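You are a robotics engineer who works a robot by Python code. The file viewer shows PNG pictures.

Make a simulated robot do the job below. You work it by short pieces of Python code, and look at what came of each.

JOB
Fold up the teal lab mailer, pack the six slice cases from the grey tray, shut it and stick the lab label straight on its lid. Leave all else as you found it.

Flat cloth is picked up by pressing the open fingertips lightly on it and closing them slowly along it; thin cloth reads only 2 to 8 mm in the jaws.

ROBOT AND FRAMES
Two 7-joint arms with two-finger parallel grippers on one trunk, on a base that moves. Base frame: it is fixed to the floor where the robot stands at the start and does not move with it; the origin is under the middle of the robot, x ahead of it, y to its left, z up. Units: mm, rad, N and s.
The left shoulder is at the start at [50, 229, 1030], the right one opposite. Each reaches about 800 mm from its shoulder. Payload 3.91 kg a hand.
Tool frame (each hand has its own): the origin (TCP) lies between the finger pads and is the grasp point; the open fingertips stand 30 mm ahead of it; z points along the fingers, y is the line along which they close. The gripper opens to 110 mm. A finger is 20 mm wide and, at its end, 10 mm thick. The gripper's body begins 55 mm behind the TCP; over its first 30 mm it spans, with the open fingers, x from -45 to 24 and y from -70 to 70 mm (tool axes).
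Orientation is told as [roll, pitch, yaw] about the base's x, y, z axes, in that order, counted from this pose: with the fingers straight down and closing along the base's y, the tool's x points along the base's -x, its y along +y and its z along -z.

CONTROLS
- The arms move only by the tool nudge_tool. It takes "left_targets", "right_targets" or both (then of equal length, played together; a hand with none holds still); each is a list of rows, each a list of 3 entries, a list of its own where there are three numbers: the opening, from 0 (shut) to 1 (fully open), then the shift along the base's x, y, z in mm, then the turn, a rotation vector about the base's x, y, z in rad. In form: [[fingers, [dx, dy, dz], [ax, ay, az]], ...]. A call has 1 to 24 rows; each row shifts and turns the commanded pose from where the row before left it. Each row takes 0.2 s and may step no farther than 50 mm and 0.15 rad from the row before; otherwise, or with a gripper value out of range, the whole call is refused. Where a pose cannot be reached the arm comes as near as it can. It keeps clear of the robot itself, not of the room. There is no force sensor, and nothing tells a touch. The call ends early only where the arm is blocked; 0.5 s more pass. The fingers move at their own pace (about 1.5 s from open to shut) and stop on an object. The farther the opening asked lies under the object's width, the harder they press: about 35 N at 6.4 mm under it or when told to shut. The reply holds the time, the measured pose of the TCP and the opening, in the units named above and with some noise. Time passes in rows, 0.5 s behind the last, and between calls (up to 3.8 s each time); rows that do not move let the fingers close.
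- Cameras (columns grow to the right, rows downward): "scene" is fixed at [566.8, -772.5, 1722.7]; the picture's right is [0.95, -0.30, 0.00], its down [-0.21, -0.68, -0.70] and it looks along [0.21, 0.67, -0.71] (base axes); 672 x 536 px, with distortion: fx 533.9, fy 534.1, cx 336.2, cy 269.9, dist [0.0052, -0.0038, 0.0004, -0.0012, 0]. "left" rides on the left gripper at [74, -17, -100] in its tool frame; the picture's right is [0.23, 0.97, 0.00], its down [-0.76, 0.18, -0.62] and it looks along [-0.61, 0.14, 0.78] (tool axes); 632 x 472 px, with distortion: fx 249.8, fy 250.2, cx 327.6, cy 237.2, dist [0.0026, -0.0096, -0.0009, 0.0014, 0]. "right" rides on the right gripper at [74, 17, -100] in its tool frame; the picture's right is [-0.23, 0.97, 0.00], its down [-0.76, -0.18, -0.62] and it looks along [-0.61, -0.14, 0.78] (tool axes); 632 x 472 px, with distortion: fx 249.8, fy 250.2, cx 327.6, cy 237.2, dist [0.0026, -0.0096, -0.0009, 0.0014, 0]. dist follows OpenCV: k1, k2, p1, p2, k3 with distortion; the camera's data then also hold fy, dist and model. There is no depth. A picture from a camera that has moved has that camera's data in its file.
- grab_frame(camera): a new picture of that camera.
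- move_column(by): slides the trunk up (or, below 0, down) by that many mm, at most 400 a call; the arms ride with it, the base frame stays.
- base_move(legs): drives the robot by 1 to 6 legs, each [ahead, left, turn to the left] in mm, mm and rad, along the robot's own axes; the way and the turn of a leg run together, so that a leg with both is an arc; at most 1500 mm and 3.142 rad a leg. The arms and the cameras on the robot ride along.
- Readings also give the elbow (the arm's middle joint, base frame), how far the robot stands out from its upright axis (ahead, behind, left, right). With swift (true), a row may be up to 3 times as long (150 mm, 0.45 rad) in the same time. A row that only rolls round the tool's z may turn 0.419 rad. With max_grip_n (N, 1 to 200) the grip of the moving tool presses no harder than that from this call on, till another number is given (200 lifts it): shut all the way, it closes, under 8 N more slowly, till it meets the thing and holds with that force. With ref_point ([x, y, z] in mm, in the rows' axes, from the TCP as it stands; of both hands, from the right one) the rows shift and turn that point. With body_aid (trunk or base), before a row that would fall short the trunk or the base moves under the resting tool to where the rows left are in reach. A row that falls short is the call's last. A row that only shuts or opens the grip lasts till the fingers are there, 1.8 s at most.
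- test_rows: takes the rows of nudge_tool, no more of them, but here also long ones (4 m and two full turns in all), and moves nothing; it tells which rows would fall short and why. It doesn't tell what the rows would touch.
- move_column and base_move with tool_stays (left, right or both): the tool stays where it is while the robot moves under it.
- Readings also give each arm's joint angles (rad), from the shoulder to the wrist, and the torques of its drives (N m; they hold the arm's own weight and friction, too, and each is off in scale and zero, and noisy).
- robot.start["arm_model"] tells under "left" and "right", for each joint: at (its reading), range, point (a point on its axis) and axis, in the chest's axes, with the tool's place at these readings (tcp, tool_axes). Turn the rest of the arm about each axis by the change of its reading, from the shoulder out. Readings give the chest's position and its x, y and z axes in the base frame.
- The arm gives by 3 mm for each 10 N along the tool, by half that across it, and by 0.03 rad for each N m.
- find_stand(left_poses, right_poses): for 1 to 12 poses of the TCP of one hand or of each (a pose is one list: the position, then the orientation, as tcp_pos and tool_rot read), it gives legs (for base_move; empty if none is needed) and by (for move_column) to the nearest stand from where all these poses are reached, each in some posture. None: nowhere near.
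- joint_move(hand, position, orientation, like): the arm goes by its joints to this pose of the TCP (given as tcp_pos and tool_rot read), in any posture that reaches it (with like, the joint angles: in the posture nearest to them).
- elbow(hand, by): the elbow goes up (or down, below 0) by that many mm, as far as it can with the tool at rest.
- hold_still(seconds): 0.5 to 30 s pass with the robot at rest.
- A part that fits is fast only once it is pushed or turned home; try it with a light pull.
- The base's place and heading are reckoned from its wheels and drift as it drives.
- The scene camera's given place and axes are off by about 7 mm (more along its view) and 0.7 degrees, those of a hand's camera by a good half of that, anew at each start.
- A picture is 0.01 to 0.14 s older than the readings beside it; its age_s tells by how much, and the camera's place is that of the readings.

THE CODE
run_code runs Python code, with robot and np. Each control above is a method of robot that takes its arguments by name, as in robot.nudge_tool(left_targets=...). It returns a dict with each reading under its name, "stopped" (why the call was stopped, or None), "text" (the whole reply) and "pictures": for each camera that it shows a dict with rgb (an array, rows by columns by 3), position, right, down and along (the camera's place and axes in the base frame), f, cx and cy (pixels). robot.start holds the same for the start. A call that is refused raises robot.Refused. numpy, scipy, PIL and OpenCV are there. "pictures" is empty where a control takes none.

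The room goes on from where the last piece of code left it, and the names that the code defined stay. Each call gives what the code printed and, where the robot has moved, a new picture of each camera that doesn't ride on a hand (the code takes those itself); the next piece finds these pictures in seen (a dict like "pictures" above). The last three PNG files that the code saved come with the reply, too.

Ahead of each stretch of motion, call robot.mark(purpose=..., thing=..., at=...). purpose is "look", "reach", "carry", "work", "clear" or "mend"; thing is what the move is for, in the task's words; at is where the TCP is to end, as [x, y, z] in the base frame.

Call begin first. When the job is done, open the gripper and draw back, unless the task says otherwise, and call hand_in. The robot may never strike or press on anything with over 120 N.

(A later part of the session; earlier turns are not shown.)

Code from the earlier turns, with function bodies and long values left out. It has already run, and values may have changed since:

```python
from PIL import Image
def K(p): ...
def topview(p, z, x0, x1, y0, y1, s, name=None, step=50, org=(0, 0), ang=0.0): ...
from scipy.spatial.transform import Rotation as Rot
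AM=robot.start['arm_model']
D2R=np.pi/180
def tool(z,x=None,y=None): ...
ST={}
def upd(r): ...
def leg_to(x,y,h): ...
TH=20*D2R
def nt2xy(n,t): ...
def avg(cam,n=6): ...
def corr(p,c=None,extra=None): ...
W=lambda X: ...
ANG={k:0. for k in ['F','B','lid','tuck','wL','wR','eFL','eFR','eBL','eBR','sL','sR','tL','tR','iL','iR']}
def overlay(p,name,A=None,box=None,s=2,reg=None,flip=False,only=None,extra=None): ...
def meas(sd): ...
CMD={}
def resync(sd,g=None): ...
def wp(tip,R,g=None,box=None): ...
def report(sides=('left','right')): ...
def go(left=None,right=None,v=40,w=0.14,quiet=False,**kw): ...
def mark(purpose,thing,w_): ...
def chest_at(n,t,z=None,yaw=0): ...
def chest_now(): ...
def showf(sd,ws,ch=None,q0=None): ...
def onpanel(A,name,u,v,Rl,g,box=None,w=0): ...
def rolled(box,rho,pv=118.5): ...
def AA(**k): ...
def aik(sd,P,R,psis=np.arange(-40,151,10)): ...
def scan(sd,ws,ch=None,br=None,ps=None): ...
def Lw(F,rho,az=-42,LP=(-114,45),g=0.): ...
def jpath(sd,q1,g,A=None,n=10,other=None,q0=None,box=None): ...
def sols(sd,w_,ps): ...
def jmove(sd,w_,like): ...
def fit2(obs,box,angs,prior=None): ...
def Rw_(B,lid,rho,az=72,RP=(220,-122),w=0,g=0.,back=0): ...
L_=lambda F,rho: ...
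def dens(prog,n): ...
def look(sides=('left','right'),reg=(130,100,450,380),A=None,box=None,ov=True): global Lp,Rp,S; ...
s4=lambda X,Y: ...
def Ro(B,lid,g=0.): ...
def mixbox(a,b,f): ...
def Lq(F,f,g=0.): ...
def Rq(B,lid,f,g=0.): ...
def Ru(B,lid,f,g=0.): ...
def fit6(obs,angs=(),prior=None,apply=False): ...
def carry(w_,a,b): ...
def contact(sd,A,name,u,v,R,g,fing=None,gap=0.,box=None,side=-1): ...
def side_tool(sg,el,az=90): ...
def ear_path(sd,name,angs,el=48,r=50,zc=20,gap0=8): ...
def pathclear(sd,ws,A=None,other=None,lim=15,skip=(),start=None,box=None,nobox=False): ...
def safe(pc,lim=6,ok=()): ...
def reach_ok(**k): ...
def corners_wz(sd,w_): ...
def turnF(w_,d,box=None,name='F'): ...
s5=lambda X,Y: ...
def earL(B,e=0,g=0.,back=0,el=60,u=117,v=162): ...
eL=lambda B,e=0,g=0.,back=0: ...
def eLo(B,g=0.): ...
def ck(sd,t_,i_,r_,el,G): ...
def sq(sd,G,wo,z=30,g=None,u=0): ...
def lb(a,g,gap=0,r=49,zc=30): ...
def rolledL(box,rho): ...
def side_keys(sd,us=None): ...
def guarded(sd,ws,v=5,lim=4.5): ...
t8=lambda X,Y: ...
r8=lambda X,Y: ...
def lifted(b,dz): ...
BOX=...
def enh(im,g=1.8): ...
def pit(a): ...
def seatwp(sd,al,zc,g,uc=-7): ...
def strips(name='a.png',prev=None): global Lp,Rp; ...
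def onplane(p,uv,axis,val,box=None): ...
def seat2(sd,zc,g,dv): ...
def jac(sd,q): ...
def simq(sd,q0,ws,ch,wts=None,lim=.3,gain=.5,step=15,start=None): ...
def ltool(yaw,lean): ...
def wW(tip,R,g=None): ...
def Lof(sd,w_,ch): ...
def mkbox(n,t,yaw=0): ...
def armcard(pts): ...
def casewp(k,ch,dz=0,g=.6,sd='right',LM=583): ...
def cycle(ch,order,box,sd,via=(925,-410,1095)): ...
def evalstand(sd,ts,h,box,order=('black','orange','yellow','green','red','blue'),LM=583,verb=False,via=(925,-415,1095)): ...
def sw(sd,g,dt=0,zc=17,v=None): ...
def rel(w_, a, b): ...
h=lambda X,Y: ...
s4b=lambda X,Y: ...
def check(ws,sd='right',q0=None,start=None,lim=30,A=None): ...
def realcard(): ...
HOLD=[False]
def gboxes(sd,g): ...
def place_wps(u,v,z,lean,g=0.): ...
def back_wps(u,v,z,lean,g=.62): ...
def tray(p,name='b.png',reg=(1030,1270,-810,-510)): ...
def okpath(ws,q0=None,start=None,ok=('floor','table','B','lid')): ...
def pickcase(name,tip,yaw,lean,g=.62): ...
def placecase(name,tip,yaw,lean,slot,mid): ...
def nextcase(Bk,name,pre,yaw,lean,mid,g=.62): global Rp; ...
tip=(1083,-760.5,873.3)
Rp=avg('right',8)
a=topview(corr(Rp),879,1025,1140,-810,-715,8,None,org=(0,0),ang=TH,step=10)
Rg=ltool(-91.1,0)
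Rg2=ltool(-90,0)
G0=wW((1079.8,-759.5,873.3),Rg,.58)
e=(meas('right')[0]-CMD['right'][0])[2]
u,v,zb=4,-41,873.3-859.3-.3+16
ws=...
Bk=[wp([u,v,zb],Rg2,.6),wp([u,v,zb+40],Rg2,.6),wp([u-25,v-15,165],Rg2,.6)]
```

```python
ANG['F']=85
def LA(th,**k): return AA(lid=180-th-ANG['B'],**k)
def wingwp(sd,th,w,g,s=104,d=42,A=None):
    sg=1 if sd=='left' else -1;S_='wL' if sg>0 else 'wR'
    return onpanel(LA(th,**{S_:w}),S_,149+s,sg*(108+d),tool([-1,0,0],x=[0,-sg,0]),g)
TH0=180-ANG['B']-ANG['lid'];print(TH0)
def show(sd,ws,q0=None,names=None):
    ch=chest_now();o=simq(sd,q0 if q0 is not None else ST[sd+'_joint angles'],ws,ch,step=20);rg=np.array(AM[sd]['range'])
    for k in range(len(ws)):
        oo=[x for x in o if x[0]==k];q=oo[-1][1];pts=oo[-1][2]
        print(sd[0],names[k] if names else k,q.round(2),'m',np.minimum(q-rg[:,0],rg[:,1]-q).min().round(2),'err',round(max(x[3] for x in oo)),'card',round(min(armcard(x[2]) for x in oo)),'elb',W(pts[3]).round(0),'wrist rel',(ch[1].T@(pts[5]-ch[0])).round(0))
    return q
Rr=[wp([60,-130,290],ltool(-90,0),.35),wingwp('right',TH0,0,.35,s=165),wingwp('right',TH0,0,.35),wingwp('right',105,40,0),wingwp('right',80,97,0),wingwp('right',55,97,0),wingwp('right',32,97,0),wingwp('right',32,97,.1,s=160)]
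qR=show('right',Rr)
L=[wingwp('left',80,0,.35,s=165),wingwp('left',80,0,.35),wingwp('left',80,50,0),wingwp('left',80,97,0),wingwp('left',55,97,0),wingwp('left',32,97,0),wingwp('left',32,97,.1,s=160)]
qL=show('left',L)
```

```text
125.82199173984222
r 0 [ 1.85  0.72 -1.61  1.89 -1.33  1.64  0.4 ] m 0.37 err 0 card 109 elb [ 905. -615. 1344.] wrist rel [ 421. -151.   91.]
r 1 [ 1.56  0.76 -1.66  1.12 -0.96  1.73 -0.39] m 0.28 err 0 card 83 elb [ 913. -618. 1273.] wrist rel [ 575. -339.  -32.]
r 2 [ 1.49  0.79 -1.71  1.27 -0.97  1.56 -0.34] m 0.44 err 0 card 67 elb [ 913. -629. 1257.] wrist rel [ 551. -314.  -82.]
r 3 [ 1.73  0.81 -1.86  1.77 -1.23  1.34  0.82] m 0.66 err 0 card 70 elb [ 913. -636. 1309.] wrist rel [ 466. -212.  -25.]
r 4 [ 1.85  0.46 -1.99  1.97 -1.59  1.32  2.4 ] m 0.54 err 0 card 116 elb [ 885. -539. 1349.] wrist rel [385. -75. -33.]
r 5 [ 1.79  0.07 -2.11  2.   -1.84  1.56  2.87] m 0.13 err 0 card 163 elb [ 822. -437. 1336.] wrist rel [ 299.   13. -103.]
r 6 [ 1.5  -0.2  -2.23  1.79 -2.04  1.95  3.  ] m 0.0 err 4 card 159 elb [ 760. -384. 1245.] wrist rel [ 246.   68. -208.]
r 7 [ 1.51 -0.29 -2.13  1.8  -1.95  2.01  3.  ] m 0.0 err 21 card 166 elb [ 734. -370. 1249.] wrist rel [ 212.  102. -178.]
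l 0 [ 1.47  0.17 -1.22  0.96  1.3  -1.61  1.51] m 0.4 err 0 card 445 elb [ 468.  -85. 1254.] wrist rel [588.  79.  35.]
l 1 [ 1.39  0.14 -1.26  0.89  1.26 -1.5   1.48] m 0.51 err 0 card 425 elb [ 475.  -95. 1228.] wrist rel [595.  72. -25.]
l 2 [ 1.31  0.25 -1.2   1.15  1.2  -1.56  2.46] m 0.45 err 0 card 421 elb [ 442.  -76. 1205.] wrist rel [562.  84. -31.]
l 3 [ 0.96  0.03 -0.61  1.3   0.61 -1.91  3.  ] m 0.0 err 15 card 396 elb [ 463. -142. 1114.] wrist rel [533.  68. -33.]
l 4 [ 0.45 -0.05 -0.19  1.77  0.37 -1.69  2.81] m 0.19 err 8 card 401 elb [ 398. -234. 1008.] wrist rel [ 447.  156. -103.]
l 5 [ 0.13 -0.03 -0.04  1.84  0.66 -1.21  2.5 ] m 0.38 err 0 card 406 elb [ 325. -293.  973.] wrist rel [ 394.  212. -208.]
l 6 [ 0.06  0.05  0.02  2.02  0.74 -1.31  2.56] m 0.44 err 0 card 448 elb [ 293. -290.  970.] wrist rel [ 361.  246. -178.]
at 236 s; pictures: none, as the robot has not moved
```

```python
def wingwp(sd,th,w,g,s=104,d=42,cam=1):
    sg=1 if sd=='left' else -1;S_='wL' if sg>0 else 'wR'
    return onpanel(LA(th,**{S_:w}),S_,149+s,sg*(108+d),tool([-1,0,0],x=[0,-sg*cam,0]),g)
def show(sd,ws,q0=None,names=None,ch=None,last=False):
    ch=ch or chest_now();o=simq(sd,q0 if q0 is not None else ST[sd+'_joint angles'],ws,ch,step=20);rg=np.array(AM[sd]['range'])
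    for k in range(len(ws)):
        oo=[x for x in o if x[0]==k];q=oo[-1][1];pts=oo[-1][2]
        if not last or k==len(ws)-1: print(sd[0],names[k] if names else k,q.round(2),'m',min(np.minimum(x[1]-rg[:,0],rg[:,1]-x[1]).min() for x in oo).round(2),'err',round(max(x[3] for x in oo)),'card',round(min(armcard(x[2]) for x in oo)),'elb',W(pts[3]).round(0),'wrist rel',(ch[1].T@(pts[5]-ch[0])).round(0))
    return q
ch0=chest_now();c0=W(ch0[0])
Rr=[wp([60,-130,290],ltool(-90,0),.35),wingwp('right',TH0,0,.35,s=165),wingwp('right',TH0,0,.35),wingwp('right',105,0,0),wingwp('right',82,0,0)]
q1=show('right',Rr,last=True)
def tuckwp(sd,th,tau,g,d=30,vv=84):
    sg=1 if sd=='left' else -1
    return onpanel(LA(th,tuck=tau),'tuck',298+d,sg*vv,tool([0,-sg,0],x=[-1,0,0]),g)
for st in ((215,-200,0),(230,-260,10)):
    chN=chest_at(st[0],st[1],1280,st[2]);print(st)
    mids=[rel(Rr[-1],chest_at(c0[0]+(st[0]-c0[0])*f,c0[1]+(st[1]-c0[1])*f,1280,45.4+(st[2]-45.4)*f),ch0) for f in (.25,.5,.75,1)]
    q2=show('right',mids,q1,last=True)
    ths=((82,50),(80,97),(55,97),(32,97))
    show('right',[wingwp('right',a,b,0) for a,b in ths]+[wingwp('right',32,97,0,s=165)],q2,ch=chN)
    for cam in (1,-1):
        ql=show('left',[wingwp('left',82,0,.3,s=165,cam=cam),wingwp('left',82,0,.3,cam=cam)]+[wingwp('left',a,b,0,cam=cam) for a,b in ths]+[wingwp('left',32,97,0,s=165,cam=cam),tuckwp('left',32,0,.3,vv=150),tuckwp('left',32,0,.3),tuckwp('left',30,50,0),tuckwp('left',20,100,0)],ch=chN)
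```

```text
r 4 [ 1.77  0.73 -1.88  2.06 -1.64  1.42  0.55] m 0.45 err 0 card 104 elb [ 910. -614. 1320.] wrist rel [ 387. -145.  -24.]
(215, -200, 0)
r 3 [ 1.66  0.44 -1.81  1.23 -1.52  1.31 -0.78] m 0.7 err 0 card 111 elb [ 887. -524. 1299.] wrist rel [ 566. -151.  -25.]
r 0 [ 1.68  0.47 -1.84  1.39 -1.55  1.29  0.23] m 0.7 err 0 card 178 elb [ 549. -553. 1306.] wrist rel [ 534. -136.  -30.]
r 1 [ 1.68  0.43 -1.85  1.46 -1.6   1.27  1.17] m 0.72 err 0 card 204 elb [ 554. -540. 1307.] wrist rel [ 514. -103.  -34.]
r 2 [ 1.65  0.53 -2.02  1.94 -2.32  1.15  1.81] m 0.54 err 0 card 242 elb [ 541. -571. 1294.] wrist rel [ 391. -103. -105.]
r 3 [ 1.54  0.4  -2.3   2.02 -2.86  1.39  2.34] m 0.0 err 36 card 296 elb [ 555. -537. 1257.] wrist rel [ 313. -102. -209.]
r 4 [ 1.66  0.34 -2.39  2.23 -2.86  1.54  2.47] m 0.0 err 28 card 318 elb [ 562. -519. 1293.] wrist rel [ 262. -102. -177.]
l 0 [ 1.5   0.45 -1.33  1.26  1.35 -1.65  2.34] m 0.25 err 0 card 444 elb [ 552.  146. 1264.] wrist rel [559. 149.  35.]
l 1 [ 1.42  0.43 -1.39  1.21  1.3  -1.53  2.32] m 0.4 err 0 card 422 elb [ 552.  141. 1239.] wrist rel [568. 149. -25.]
l 2 [ 1.14  0.38 -0.96  1.38  0.97 -1.79  3.  ] m 0.0 err 21 card 418 elb [ 537.  128. 1166.] wrist rel [536. 135. -30.]
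l 3 [ 0.77 -0.4   0.21  1.46 -0.6  -1.97  3.  ] m 0.0 err 75 card 401 elb [ 480.  -88. 1089.] wrist rel [522. 146. -41.]
l 4 [ 0.25 -0.4  -0.06  1.94 -0.5  -1.57  3.  ] m 0.0 err 81 card 436 elb [ 355.  -93. 1009.] wrist rel [ 396.  126. -114.]
l 5 [-0.17 -0.4  -0.11  2.01 -0.38 -0.83  3.  ] m 0.0 err 62 card 451 elb [235. -94. 996.] wrist rel [ 314.  122. -220.]
l 6 [-0.35 -0.4  -0.24  2.23 -0.43 -0.91  3.  ] m 0.0 err 44 card 470 elb [ 187.  -96. 1007.] wrist rel [ 260.  115. -188.]
l 7 [ 1.36 -0.24  2.11  1.34 -0.84 -2.01  2.64] m 0.0 err 166 card 482 elb [ 561.  -30. 1208.] wrist rel [ 459.  388. -246.]
l 8 [ 1.61 -0.22  2.57  1.42 -1.24 -2.01  2.46] m 0.0 err 71 card 525 elb [ 570.  -29. 1276.] wrist rel [ 464.  313. -246.]
l 9 [ 1.52 -0.21  2.57  1.35 -1.22 -2.01  1.54] m 0.0 err 23 card 526 elb [ 569.  -26. 1249.] wrist rel [ 458.  311. -278.]
l 10 [ 1.37 -0.19  2.53  1.14 -1.11 -2.01  0.57] m 0.0 err 16 card 523 elb [ 562.  -18. 1202.] wrist rel [ 469.  304. -325.]
l 0 [ 1.54  0.46 -1.4   1.26  1.4  -1.61 -0.79] m 0.25 err 0 card 444 elb [ 552.  148. 1275.] wrist rel [559. 149.  35.]
l 1 [ 1.45  0.44 -1.45  1.21  1.35 -1.5  -0.81] m 0.43 err 0 card 422 elb [ 552.  142. 1248.] wrist rel [568. 149. -25.]
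l 2 [ 1.4   0.48 -1.4   1.38  1.3  -1.54  0.18] m 0.46 err 0 card 418 elb [ 546.  154. 1235.] wrist rel [536. 134. -30.]
l 3 [ 1.35  0.43 -1.35  1.45  1.21 -1.57  1.09] m 0.43 err 0 card 396 elb [ 549.  141. 1220.] wrist rel [515. 102. -34.]
l 4 [ 1.21  0.6  -1.49  1.93  0.65 -1.41  1.49] m 0.47 err 0 card 401 elb [ 515.  189. 1187.] wrist rel [ 393.  103. -105.]
l 5 [ 1.    0.62 -1.69  2.01 -0.08 -1.39  1.8 ] m 0.5 err 0 card 438 elb [ 486.  193. 1137.] wrist rel [ 316.  104. -210.]
l 6 [ 1.    0.66 -1.69  2.23 -0.09 -1.57  1.79] m 0.28 err 0 card 459 elb [ 480.  202. 1138.] wrist rel [ 264.  104. -177.]
l 7 [ 1.48  0.82 -2.34  1.34 -2.62 -1.26  2.82] m 0.17 err 0 card 491 elb [ 485.  246. 1247.] wrist rel [ 462.  370. -251.]
l 8 [ 1.48  0.72 -2.32  1.42 -2.54 -1.11  2.76] m 0.2 err 0 card 562 elb [ 505.  223. 1245.] wrist rel [ 462.  304. -251.]
l 9 [ 1.36  0.72 -2.23  1.35 -2.61 -1.12  1.85] m 0.26 err 0 card 560 elb [ 501.  221. 1216.] wrist rel [ 457.  304. -282.]
l 10 [ 1.24  0.61 -2.22  1.14 -2.59 -1.21  0.79] m 0.26 err 0 card 552 elb [ 510.  194. 1184.] wrist rel [ 469.  304. -325.]
(230, -260, 10)
r 3 [ 1.7   0.61 -1.85  1.47 -1.57  1.31 -0.53] m 0.69 err 0 card 117 elb [ 904. -575. 1307.] wrist rel [ 526. -185.  -25.]
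r 0 [ 1.71  0.62 -1.86  1.6  -1.6   1.31  0.47] m 0.7 err 0 card 178 elb [ 605. -593. 1310.] wrist rel [ 498. -165.  -30.]
r 1 [ 1.69  0.55 -1.85  1.64 -1.65  1.3   1.4 ] m 0.7 err 0 card 204 elb [ 613. -574. 1308.] wrist rel [ 484. -129.  -34.]
r 2 [ 1.65  0.57 -2.02  2.05 -2.34  1.31  2.  ] m 0.47 err 0 card 242 elb [ 612. -579. 1293.] wrist rel [ 363. -107. -105.]
r 3 [ 1.52  0.37 -2.31  2.08 -2.86  1.59  2.46] m 0.0 err 10 card 250 elb [ 625. -523. 1250.] wrist rel [ 287.  -93. -210.]
r 4 [ 1.58  0.3  -2.32  2.26 -2.8   1.77  2.56] m 0.0 err 1 card 252 elb [ 629. -501. 1270.] wrist rel [ 236.  -84. -177.]
l 0 [ 1.5   0.32 -1.31  1.13  1.32 -1.64  2.17] m 0.26 err 0 card 444 elb [ 521.  104. 1263.] wrist rel [572. 111.  35.]
l 1 [ 1.41  0.3  -1.36  1.08  1.29 -1.53  2.14] m 0.41 err 0 card 422 elb [ 522.   97. 1237.] wrist rel [581. 110. -25.]
l 2 [ 1.27  0.33 -1.17  1.28  1.12 -1.66  3.  ] m 0.0 err 10 card 418 elb [ 509.  106. 1199.] wrist rel [547. 101. -30.]
l 3 [ 0.79 -0.4   0.1   1.38 -0.47 -1.97  3.  ] m 0.0 err 59 card 400 elb [ 473. -106. 1092.] wrist rel [529. 108. -42.]
l 4 [ 0.27 -0.4  -0.11  1.89 -0.37 -1.58  3.  ] m 0.0 err 63 card 430 elb [ 355. -130. 1011.] wrist rel [ 402.  107. -111.]
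l 5 [-0.13 -0.4  -0.14  1.99 -0.19 -0.9   2.99] m 0.0 err 31 card 445 elb [ 244. -151.  996.] wrist rel [ 324.  109. -210.]
l 6 [-0.28 -0.4  -0.22  2.22 -0.21 -0.99  2.96] m 0.0 err 4 card 460 elb [ 202. -159. 1002.] wrist rel [ 273.  119. -178.]
l 7 [ 1.27 -0.24  1.94  1.08 -0.67 -2.01  2.82] m 0.0 err 151 card 480 elb [ 535.  -32. 1183.] wrist rel [ 515.  365. -247.]
l 8 [ 1.54 -0.27  2.51  1.23 -1.24 -2.01  2.57] m 0.0 err 97 card 518 elb [ 549.  -44. 1256.] wrist rel [ 504.  282. -251.]
l 9 [ 1.49 -0.21  2.57  1.16 -1.3  -2.01  1.63] m 0.0 err 22 card 533 elb [ 547.  -28. 1238.] wrist rel [ 499.  286. -279.]
l 10 [ 1.31 -0.19  2.49  0.91 -1.16 -2.01  0.68] m 0.0 err 15 card 529 elb [ 535.  -21. 1185.] wrist rel [ 510.  279. -325.]
l 0 [ 1.55  0.33 -1.41  1.13  1.4  -1.59 -0.96] m 0.25 err 0 card 444 elb [ 521.  106. 1277.] wrist rel [572. 111.  35.]
l 1 [ 1.46  0.3  -1.45  1.08  1.36 -1.48 -0.99] m 0.45 err 0 card 422 elb [ 522.   99. 1249.] wrist rel [581. 110. -25.]
l 2 [ 1.41  0.37 -1.41  1.28  1.31 -1.52  0.01] m 0.48 err 0 card 418 elb [ 512.  117. 1236.] wrist rel [547. 101. -30.]
l 3 [ 1.36  0.34 -1.35  1.37  1.22 -1.55  0.94] m 0.46 err 0 card 396 elb [ 513.  109. 1221.] wrist rel [521.  73. -34.]
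l 4 [ 1.2   0.57 -1.47  1.89  0.68 -1.32  1.32] m 0.49 err 0 card 401 elb [ 463.  167. 1182.] wrist rel [ 400.   95. -105.]
l 5 [ 0.95  0.64 -1.61  1.99 -0.09 -1.2   1.64] m 0.52 err 0 card 438 elb [ 419.  177. 1128.] wrist rel [ 324.  109. -210.]
l 6 [ 0.94  0.71 -1.62  2.22 -0.1  -1.36  1.64] m 0.29 err 0 card 459 elb [ 404.  193. 1134.] wrist rel [ 274.  118. -177.]
l 7 [ 1.47  0.62 -2.39  1.1  -2.62 -1.46  2.89] m 0.05 err 0 card 491 elb [ 463.  186. 1239.] wrist rel [ 515.  346. -251.]
l 8 [ 1.49  0.56 -2.37  1.23 -2.57 -1.3   2.84] m 0.13 err 0 card 562 elb [ 477.  171. 1243.] wrist rel [ 503.  281. -251.]
l 9 [ 1.37  0.56 -2.28  1.16 -2.65 -1.3   1.94] m 0.2 err 0 card 560 elb [ 472.  169. 1213.] wrist rel [ 498.  282. -282.]
l 10 [ 1.24  0.44 -2.27  0.91 -2.63 -1.4   0.89] m 0.21 err 0 card 552 elb [ 481.  138. 1175.] wrist rel [ 510.  279. -325.]
at 236 s; pictures: none, as the robot has not moved
```

```python
def mm(sd,ws,q0,ch):
    o=simq(sd,q0,ws,ch,step=25);rg=np.array(AM[sd]['range'])
    return o[-1][1],round(min(np.minimum(x[1]-rg[:,0],rg[:,1]-x[1]).min() for x in o),2),round(max(x[3] for x in o))
THH=76
Rr[-1]=wingwp('right',THH,0,0);q1=show('right',Rr,last=True)
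ths=((THH,50),(THH,97),(55,97),(33,97))
for st in ((180,-200,0),(180,-280,0),(180,-280,15),(200,-340,15),(200,-340,0),(220,-400,20),(170,-130,0),(170,-130,-10)):
    chN=chest_at(st[0],st[1],1280,st[2])
    mids=[rel(Rr[-1],chest_at(c0[0]+(st[0]-c0[0])*f,c0[1]+(st[1]-c0[1])*f,1280,45.4+(st[2]-45.4)*f),ch0) for f in (.33,.66,1)]
    q2,m2,e2=mm('right',mids,q1,ch0);q3,m3,e3=mm('right',[wingwp('right',a,b,0) for a,b in ths]+[wingwp('right',33,97,0,s=160)],q2,chN)
    ql,ml,el=mm('left',[wingwp('left',THH,0,.3,s=165,cam=-1),wingwp('left',THH,0,.3,cam=-1)]+[wingwp('left',a,b,0,cam=-1) for a,b in ths]+[wingwp('left',33,97,0,s=160,cam=-1)],ST['left_joint angles'],chN)
    qt,mt,et=mm('left',[tuckwp('left',33,0,.3,vv=150),tuckwp('left',33,0,.3),tuckwp('left',30,50,0),tuckwp('left',20,100,0),tuckwp('left',20,100,0,vv=150)],ql,chN)
    print(st,'R move',m2,e2,'fold',m3,e3,q3.round(2),'| L',ml,el,'tuck',mt,et,qt.round(2))
```

```text
r 4 [ 1.78  0.66 -1.91  2.12 -1.73  1.46  0.69] m 0.39 err 0 card 104 elb [ 906. -594. 1325.] wrist rel [ 364. -121.  -30.]
(180, -200, 0) R move 0.41 0 fold 0.0 27 [ 1.61  0.43 -2.27  2.12 -2.86  1.42  2.3 ] | L 0.25 0 tuck 0.08 0 [ 1.21  0.57 -2.26  0.82 -2.58 -1.47  0.9 ]
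(180, -280, 0) R move 0.42 0 fold 0.06 0 [ 1.61  0.16 -2.21  1.97 -2.74  1.47  2.35] | L 0.25 0 tuck 0.0 5 [ 1.12  0.58 -2.25  0.51 -2.58 -1.73  0.98]
(180, -280, 15) R move 0.41 0 fold 0.0 1 [ 1.57  0.45 -2.24  2.16 -2.8   1.65  2.42] | L 0.25 0 tuck 0.0 1260 [-1.15 -0.4  -2.57  0.03 -2.86 -2.01  3.  ]
(200, -340, 15) R move 0.43 0 fold 0.14 0 [ 1.58  0.21 -2.21  2.05 -2.64  1.7   2.5 ] | L 0.25 0 tuck 0.0 1325 [ 2.97 -0.4  -2.57  0.03 -2.86  2.01 -3.  ]
(200, -340, 0) R move 0.43 0 fold 0.17 0 [ 1.6  -0.05 -2.18  1.86 -2.63  1.53  2.39] | L 0.24 0 tuck 0.0 13 [ 1.01  0.57 -2.22  0.24 -2.57 -1.95  1.03]
(220, -400, 20) R move 0.46 0 fold 0.24 0 [ 1.57  0.08 -2.18  1.97 -2.51  1.77  2.58] | L 0.25 0 tuck 0.0 1297 [-1.15 -0.4  -2.57  0.03 -2.86 -2.01  3.  ]
(170, -130, 0) R move 0.4 0 fold 0.0 58 [ 1.57  0.73 -2.24  2.18 -2.86  1.28  2.16] | L 0.26 0 tuck 0.13 0 [ 1.22  0.47 -2.23  0.86 -2.55 -1.33  0.89]
(170, -130, -10) R move 0.41 0 fold 0.0 41 [ 1.57  0.52 -2.19  2.03 -2.86  1.18  2.11] | L 0.26 0 tuck 0.19 0 [ 1.22  0.75 -2.21  1.1  -2.54 -1.26  0.78]
at 236 s; pictures: none, as the robot has not moved
```

```python
def tuckwp(sd,th,tau,g,d=30,vv=84,cam=-1):
    sg=1 if sd=='left' else -1
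    return onpanel(LA(th,tuck=tau),'tuck',298+d,sg*vv,tool([0,-sg,0],x=[cam,0,0]),g)
for st in ((200,-320,0),(215,-350,5),(220,-380,12)):
    chN=chest_at(st[0],st[1],1280,st[2])
    mids=[rel(Rr[-1],chest_at(c0[0]+(st[0]-c0[0])*f,c0[1]+(st[1]-c0[1])*f,1280,45.4+(st[2]-45.4)*f),ch0) for f in (.33,.66,1)]
    q2,m2,e2=mm('right',mids,q1,ch0);q3,m3,e3=mm('right',[wingwp('right',a,b,0) for a,b in ths]+[wingwp('right',33,97,0,s=160)],q2,chN)
    ql,ml,el=mm('left',[wingwp('left',THH,0,.3,s=165,cam=-1),wingwp('left',THH,0,.3,cam=-1)]+[wingwp('left',a,b,0,cam=-1) for a,b in ths]+[wingwp('left',33,97,0,s=160,cam=-1)],ST['left_joint angles'],chN)
    print(st,'fold',m3,e3,q3.round(2),'| L',ml,el,ql.round(2))
    for cam in (-1,1):
        show('right',[tuckwp('right',33,0,.3,vv=150,cam=cam),tuckwp('right',33,0,.3,cam=cam),tuckwp('right',30,50,0,cam=cam),tuckwp('right',20,100,0,cam=cam),tuckwp('right',20,100,0,vv=150,cam=cam)],q3,ch=chN)
```

```text
(200, -320, 0) fold 0.14 0 [ 1.61  0.01 -2.2   1.92 -2.66  1.53  2.4 ] | L 0.24 0 [ 0.78  1.08 -1.4   2.27 -0.07 -1.17  1.63]
r 0 [ 1.46  0.61 -2.27  1.4  -2.47 -1.02  2.77] m 0.12 err 0 card 109 elb [ 510. -714. 1239.] wrist rel [ 474. -250. -249.]
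r 1 [ 1.43  0.48 -2.21  1.39 -2.4  -0.9   2.73] m 0.25 err 0 card 109 elb [ 528. -678. 1228.] wrist rel [ 475. -184. -249.]
r 2 [ 1.31  0.48 -2.14  1.32 -2.49 -0.9   1.81] m 0.32 err 0 card 99 elb [ 521. -676. 1196.] wrist rel [ 467. -184. -282.]
r 3 [ 1.21  0.38 -2.15  1.11 -2.49 -1.01  0.77] m 0.37 err 0 card 68 elb [ 521. -649. 1166.] wrist rel [ 479. -184. -325.]
r 4 [ 1.24  0.5  -2.21  1.12 -2.52 -1.13  0.78] m 0.35 err 0 card 68 elb [ 511. -683. 1178.] wrist rel [ 479. -250. -325.]
r 0 [ 1.95 -0.4  -2.57  2.12 -2.86  2.01  3.  ] m 0.0 err 306 card 323 elb [ 517. -418. 1369.] wrist rel [ 229.  -18. -188.]
r 1 [ 1.88 -0.4  -2.57  1.94 -2.86  1.97  3.  ] m 0.0 err 293 card 361 elb [ 523. -418. 1350.] wrist rel [ 259.   11. -203.]
r 2 [ 1.72 -0.4  -2.57  1.81 -2.86  2.    2.11] m 0.0 err 276 card 355 elb [ 530. -418. 1306.] wrist rel [ 258.   30. -236.]
r 3 [ 1.6  -0.4  -2.57  1.71 -2.86  1.89  0.99] m 0.0 err 283 card 348 elb [ 531. -418. 1271.] wrist rel [ 253.   44. -263.]
r 4 [ 1.63 -0.4  -2.57  1.81 -2.86  2.01  1.18] m 0.0 err 343 card 350 elb [ 532. -418. 1281.] wrist rel [ 237.   31. -254.]
(215, -350, 5) fold 0.18 0 [ 1.59 -0.01 -2.19  1.93 -2.61  1.63  2.46] | L 0.25 0 [ 0.76  1.09 -1.37  2.25 -0.04 -1.07  1.56]
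r 0 [ 1.43  0.73 -2.21  1.56 -2.45 -0.89  2.68] m 0.08 err 0 card 109 elb [ 539. -746. 1234.] wrist rel [ 438. -259. -249.]
r 1 [ 1.38  0.59 -2.14  1.53 -2.37 -0.78  2.63] m 0.34 err 0 card 109 elb [ 559. -708. 1220.] wrist rel [ 444. -194. -249.]
r 2 [ 1.25  0.58 -2.04  1.46 -2.48 -0.77  1.72] m 0.38 err 0 card 99 elb [ 549. -707. 1186.] wrist rel [ 437. -193. -282.]
r 3 [ 1.17  0.49 -2.07  1.26 -2.48 -0.88  0.68] m 0.38 err 0 card 68 elb [ 551. -681. 1162.] wrist rel [ 449. -194. -325.]
r 4 [ 1.22  0.61 -2.16  1.29 -2.5  -1.    0.68] m 0.36 err 0 card 68 elb [ 541. -717. 1178.] wrist rel [ 443. -260. -325.]
r 0 [ 1.97 -0.4  -2.57  2.18 -2.86  2.01  3.  ] m 0.0 err 296 card 294 elb [ 538. -420. 1373.] wrist rel [ 216.  -30. -183.]
r 1 [ 1.91 -0.4  -2.57  2.   -2.86  2.    3.  ] m 0.0 err 285 card 353 elb [ 543. -419. 1357.] wrist rel [ 249.    1. -198.]
r 2 [ 1.77 -0.4  -2.57  1.91 -2.86  2.01  2.08] m 0.0 err 273 card 350 elb [ 551. -419. 1320.] wrist rel [ 246.   16. -225.]
r 3 [ 1.65 -0.4  -2.57  1.8  -2.86  1.9   0.95] m 0.0 err 281 card 335 elb [ 554. -419. 1286.] wrist rel [ 242.   31. -251.]
r 4 [ 1.68 -0.4  -2.57  1.91 -2.86  2.01  1.15] m 0.0 err 338 card 338 elb [ 554. -419. 1294.] wrist rel [ 222.   15. -242.]
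(220, -380, 12) fold 0.23 0 [ 1.58  0.01 -2.18  1.93 -2.55  1.7   2.52] | L 0.25 0 [ 0.78  1.02 -1.33  2.17  0.04 -0.95  1.43]
r 0 [ 1.37  0.87 -2.14  1.68 -2.42 -0.78  2.59] m 0.05 err 0 card 109 elb [ 566. -771. 1227.] wrist rel [ 405. -281. -249.]
r 1 [ 1.32  0.71 -2.05  1.64 -2.33 -0.67  2.52] m 0.44 err 0 card 109 elb [ 587. -730. 1209.] wrist rel [ 419. -216. -249.]
r 2 [ 1.15  0.71 -1.92  1.57 -2.48 -0.66  1.65] m 0.38 err 0 card 99 elb [ 573. -731. 1172.] wrist rel [ 412. -215. -282.]
r 3 [ 1.09  0.62 -1.94  1.38 -2.49 -0.77  0.6 ] m 0.37 err 0 card 68 elb [ 575. -707. 1151.] wrist rel [ 424. -217. -325.]
r 4 [ 1.13  0.76 -2.04  1.43 -2.51 -0.89  0.61] m 0.36 err 0 card 68 elb [ 565. -746. 1171.] wrist rel [ 409. -282. -325.]
r 0 [ 1.98 -0.4  -2.57  2.26 -2.86  2.01  3.  ] m 0.0 err 299 card 271 elb [ 548. -410. 1378.] wrist rel [ 201.  -44. -176.]
r 1 [ 1.95 -0.4  -2.57  2.08 -2.86  2.01  3.  ] m 0.0 err 288 card 358 elb [ 551. -410. 1367.] wrist rel [ 238.  -11. -189.]
r 2 [ 1.83 -0.4  -2.57  2.   -2.86  2.01  2.05] m 0.0 err 278 card 356 elb [ 559. -408. 1335.] wrist rel [ 234.    2. -213.]
r 3 [ 1.7  -0.4  -2.57  1.9  -2.86  1.91  0.93] m 0.0 err 291 card 336 elb [ 564. -407. 1301.] wrist rel [ 232.   18. -238.]
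r 4 [ 1.73 -0.4  -2.57  2.02 -2.86  2.01  1.13] m 0.0 err 345 card 339 elb [ 563. -407. 1307.] wrist rel [ 206.   -2. -229.]
at 236 s; pictures: none, as the robot has not moved
```

```python
Rr=[wp([55,-135,262],Rot.from_euler('y',8,degrees=True).as_matrix()@ltool(-90,0),.35),wingwp('right',TH0,0,.35,s=185,d=44),wingwp('right',TH0,0,.35,s=145)]
check(Rr,lim=35)
mark('reach',"mailer lid's right wing",wingwp('right',TH0,0,.35))
go(right=Rr,v=[42,35,25])
look(ov=True,reg=(200,60,520,340))
```

```text
arm-card 86 ik err 0 margin 0.24 q [ 1.58  0.77 -1.75  1.18 -0.92  1.65 -0.39] elb [ 913. -622. 1276.] L 546 {'tuck': (33, 'F+', '17/24'), 'wR': (24, 'f-', '23/24')}
right tipB [ 165.1 -152.2  192. ] errB [ 3.  -2.  -0.1] rerr [-0.007  0.002  0.002] open 38.8 q [ 1.47  0.77 -1.57  1.17 -1.03  1.72 -0.35] elb [ 165. -422.  397.]
at 240 s; pictures: scene, l.png, r.png, s.png
```

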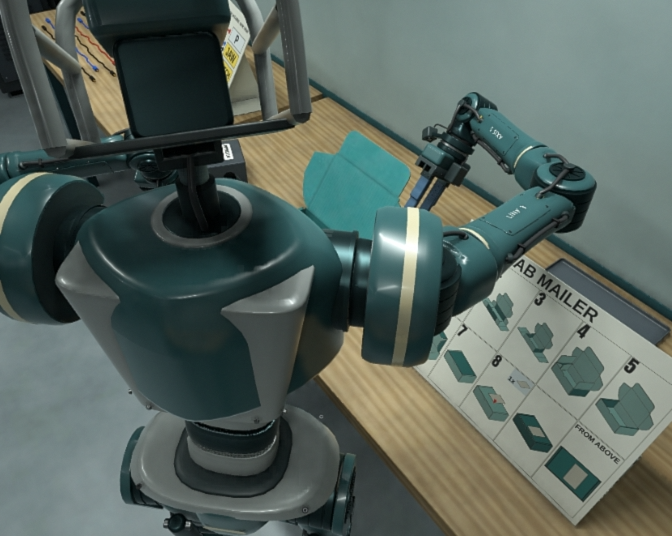

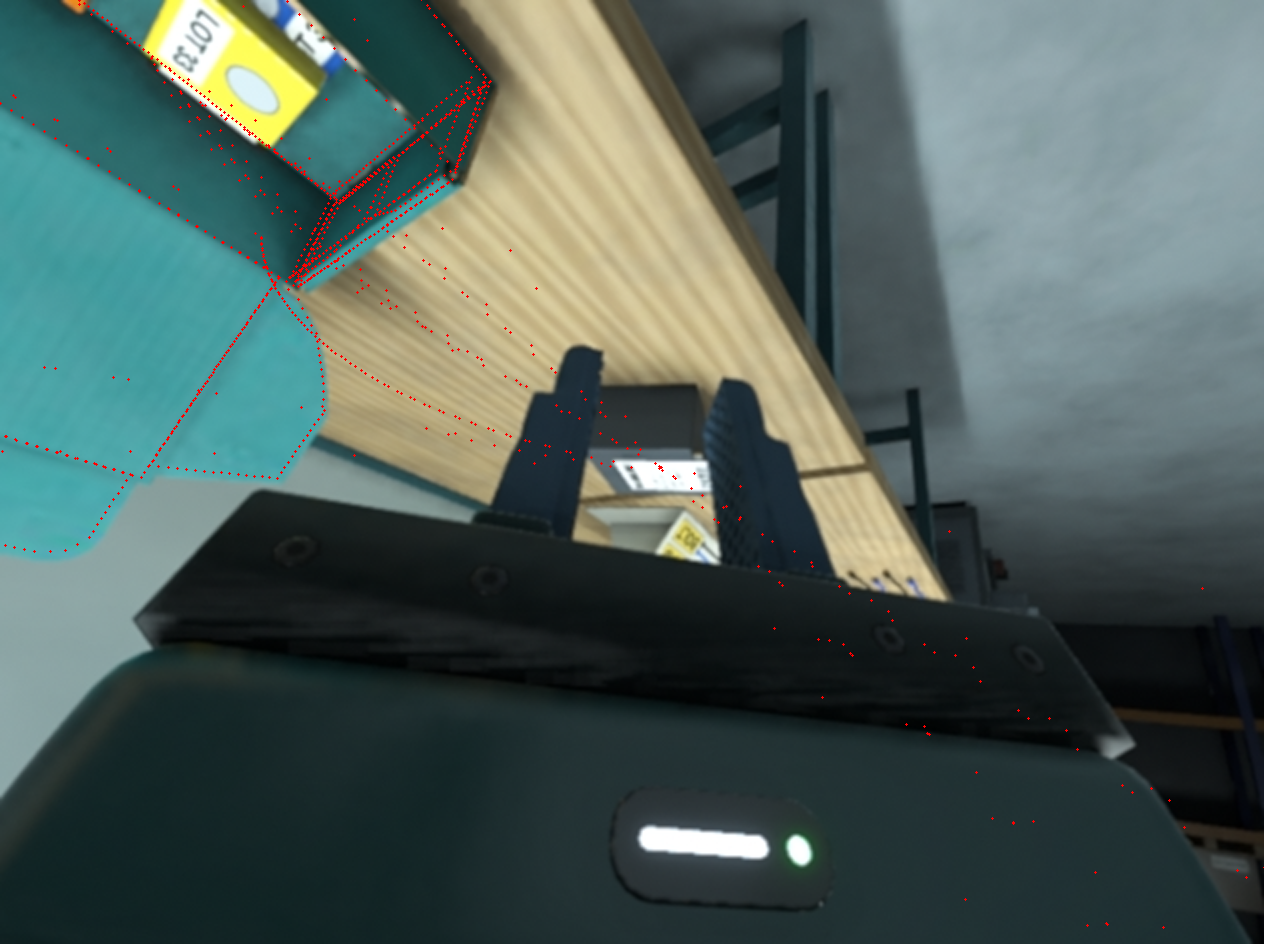

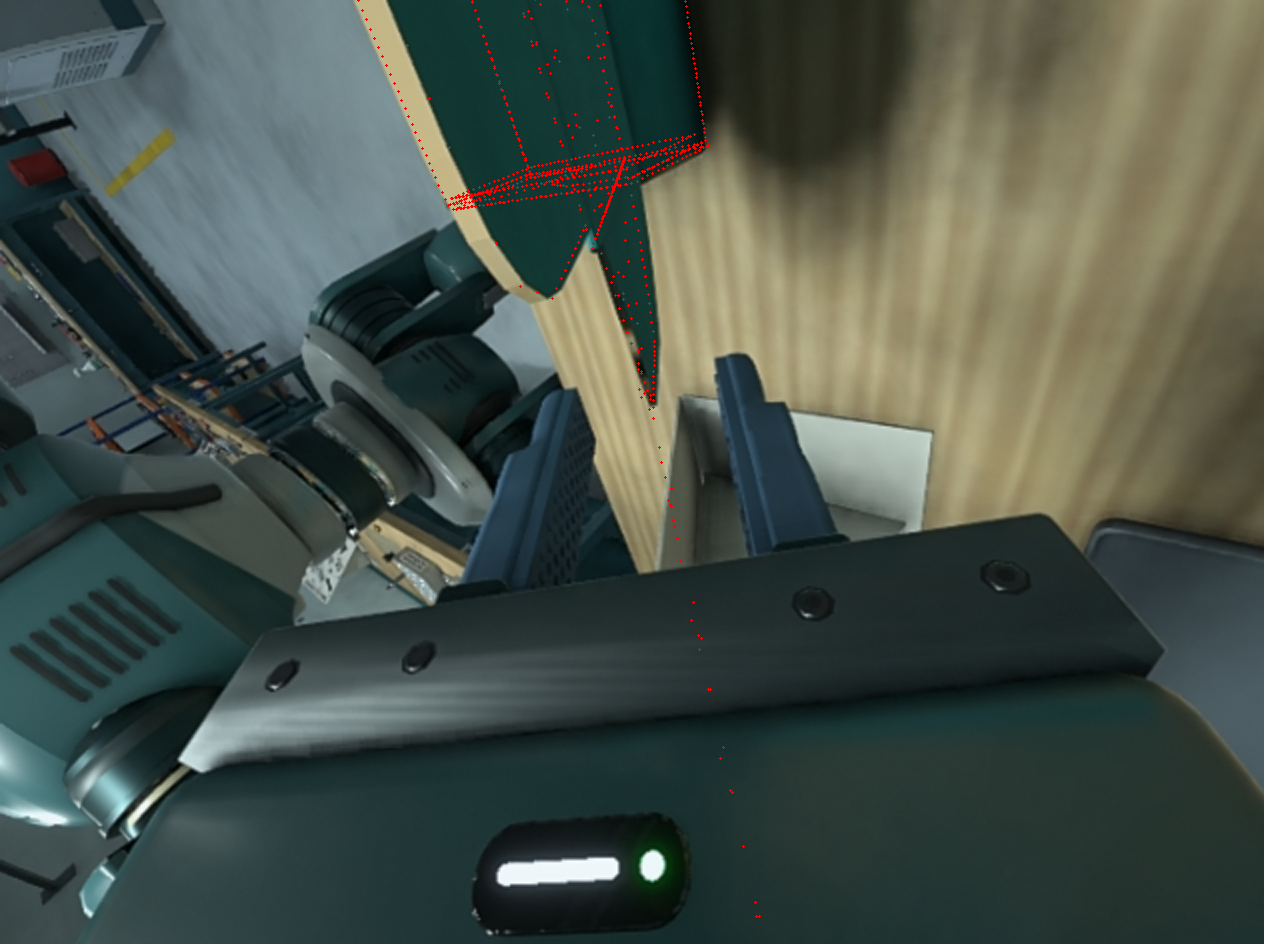

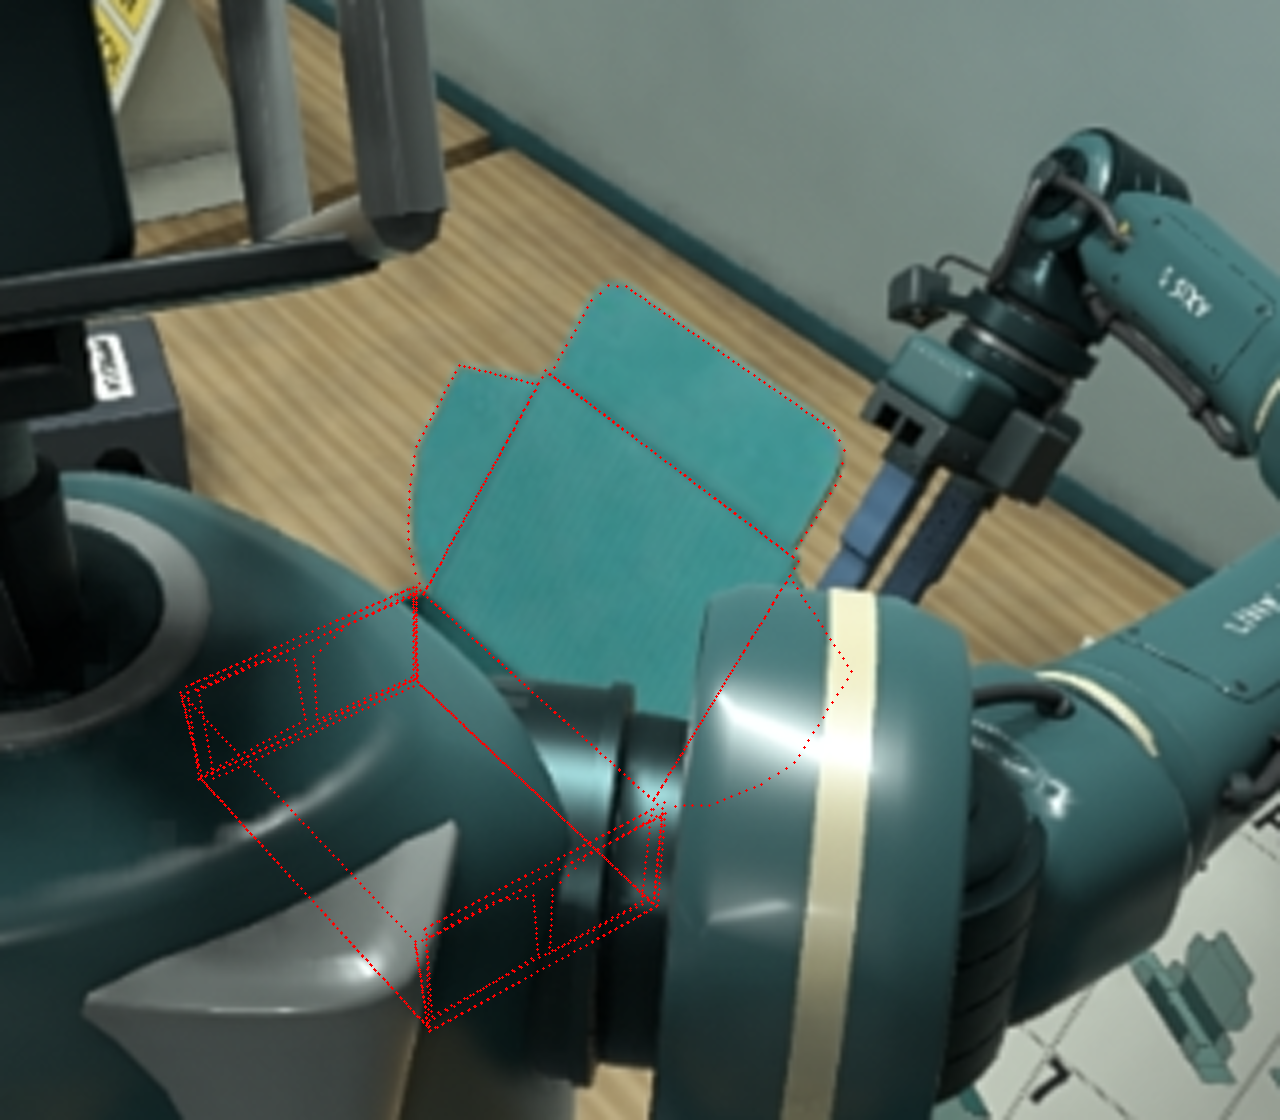

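```python
CMD['right'][0]=CMD['right'][0]+BOX['R']@np.array([2.3,-2.3,-.7])
G0=wingwp('right',TH0,0,.2)
ws=[wingwp('right',a,0,0.,s=103.5) for a in np.linspace(TH0,76,8)[1:]]
q=check([G0],lim=20);check(ws,q0=q,start=G0,lim=60,A=LA(76))
go(right=[G0],v=20);print(realcard())
go(right=[(G0[0],G0[1],0.)],max_grip_n=200)
assert ST['right_opening']>1
mark('work','mailer lid',ws[-1])
go(right=ws,v=20,w=.13);ANG['lid']=180-76-ANG['B']
look(ov=True,reg=(200,60,520,340))
```

```text
arm-card 58 ik err 0 margin 0.35 q [ 1.44  0.79 -1.62  1.27 -1.02  1.59 -0.32] elb [ 913. -631. 1248.] L 514 {'wR': (10, 'f-', '0/3'), 'tuck': (11, 'cam', '2/3')}
arm-card 64 ik err 0 margin 0.4 q [ 1.7   0.68 -1.83  2.12 -1.76  1.52  0.68] elb [ 909. -597. 1308.] L 484 {'wR': (-3, 'f-', '12/14'), 'lid': (30, 'F-', '11/14'), 'tuck': (10, 'cam', '13/14')}
right tipB [ 138.6 -149.2  159. ] errB [0.5 1.1 0.2] rerr [-0.008  0.001  0.003] open 22.9 q [ 1.42  0.78 -1.6   1.27 -1.04  1.61 -0.32] elb [ 167. -427.  388.]
56
right tipB [ 139.  -149.4  158.4] errB [ 0.7  0.9 -0.3] rerr [-0.01  -0.005 -0.   ] open 2.0 q [ 1.42  0.78 -1.6   1.27 -1.04  1.6  -0.31] elb [ 167. -427.  388.]
right tipB [  52.6 -149.6  173.3] errB [ 0.5  0.5 -1.6] rerr [-0.003  0.003 -0.   ] open 2.2 q [ 1.67  0.68 -1.8   2.11 -1.78  1.54  0.67] elb [ 164. -395.  440.]
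at 243 s; pictures: scene, l.png, r.png, s.png
```

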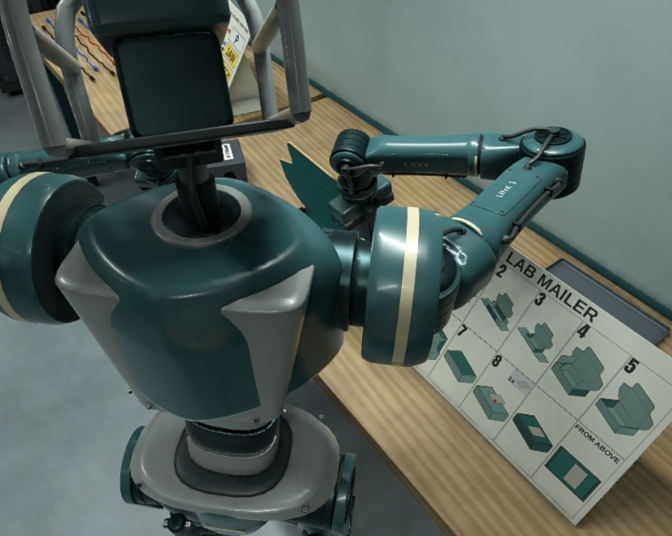

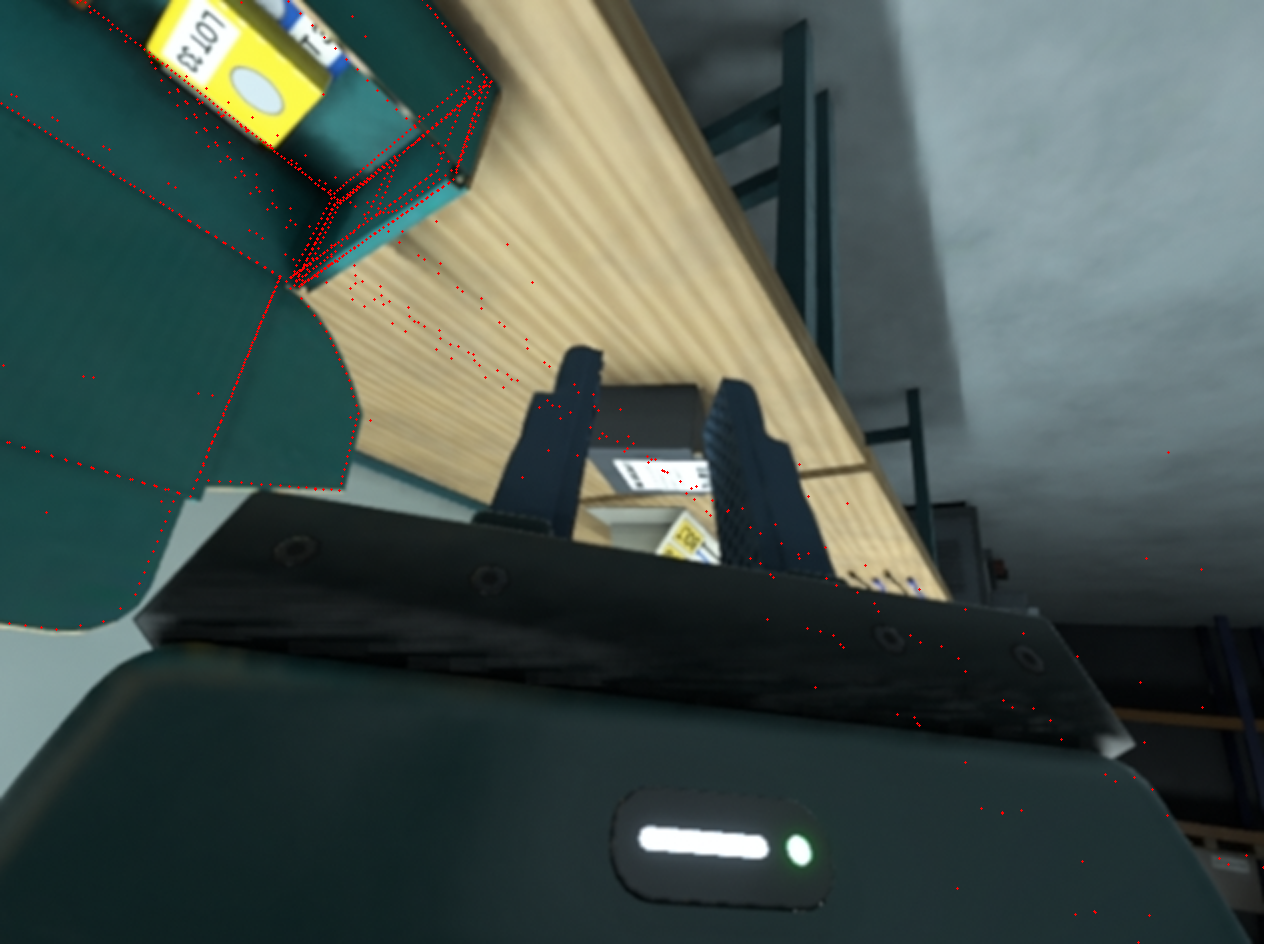

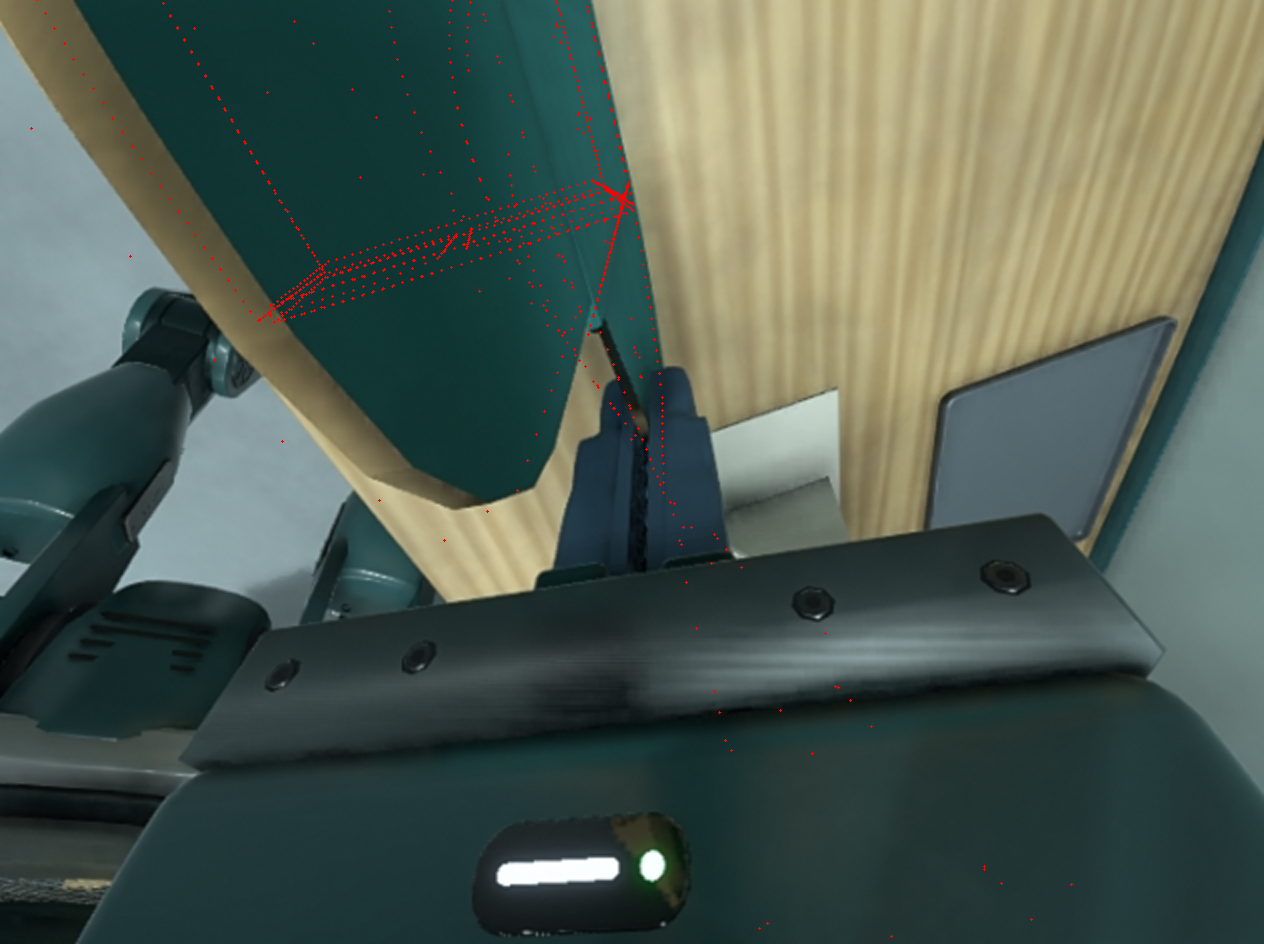

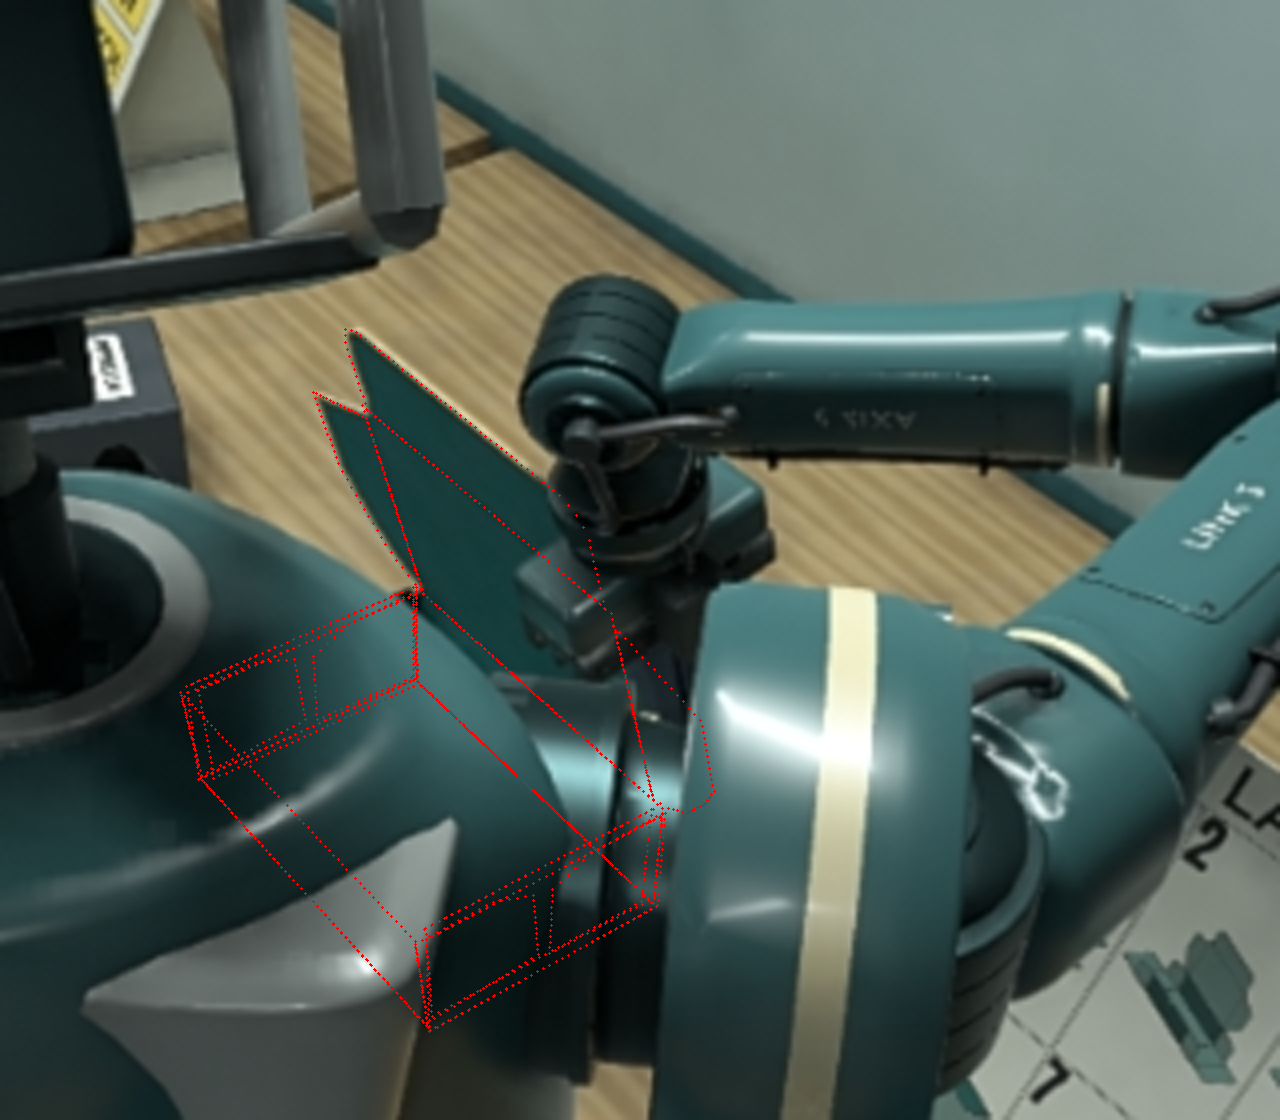

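```python
x,y=nt2xy(205,-335);leg=leg_to(x,y,TH+2*D2R);print(leg)
p_before=meas('right')
mark('work','mailer lid, held while stepping round',CMD['right'])
r=upd(robot.base_move(legs=[leg],tool_stays='right'));print(r['stopped'],r['t'],W(np.r_[ST['robot x, y, heading'][:2],0]),ST['robot x, y, heading'],ST['chest position'])
resync('left');report();print('moved',(meas('right')[0]-p_before[0]).round(1))
look(ov=True,reg=(200,60,520,340))
```

```text
[-114.31794991926714, 262.39187804643217, -0.7580275645612474]
None 249.6 [ 198.65904802 -334.83863672    0.        ] [301.2, -246.7, 0.383] [301.1, -247.1, 1281.2]
left tipB [-114.7  101.4  190. ] errB [0. 0. 0.] rerr [0. 0. 0.] open 33.0 q [ 1.16  1.05 -1.27  2.28  0.89 -1.46  1.2 ] elb [-365.  358.  361.]
right tipB [  50.2 -144.9  173.9] errB [-1.9  5.3 -1. ] rerr [-0.007  0.005  0.004] open 2.2 q [ 1.59  0.18 -1.72  1.14 -1.7   1.32 -0.53] elb [-179. -384.  424.]
moved [-3.8  3.7  0.6]
at 250 s; pictures: scene, l.png, r.png, s.png
```

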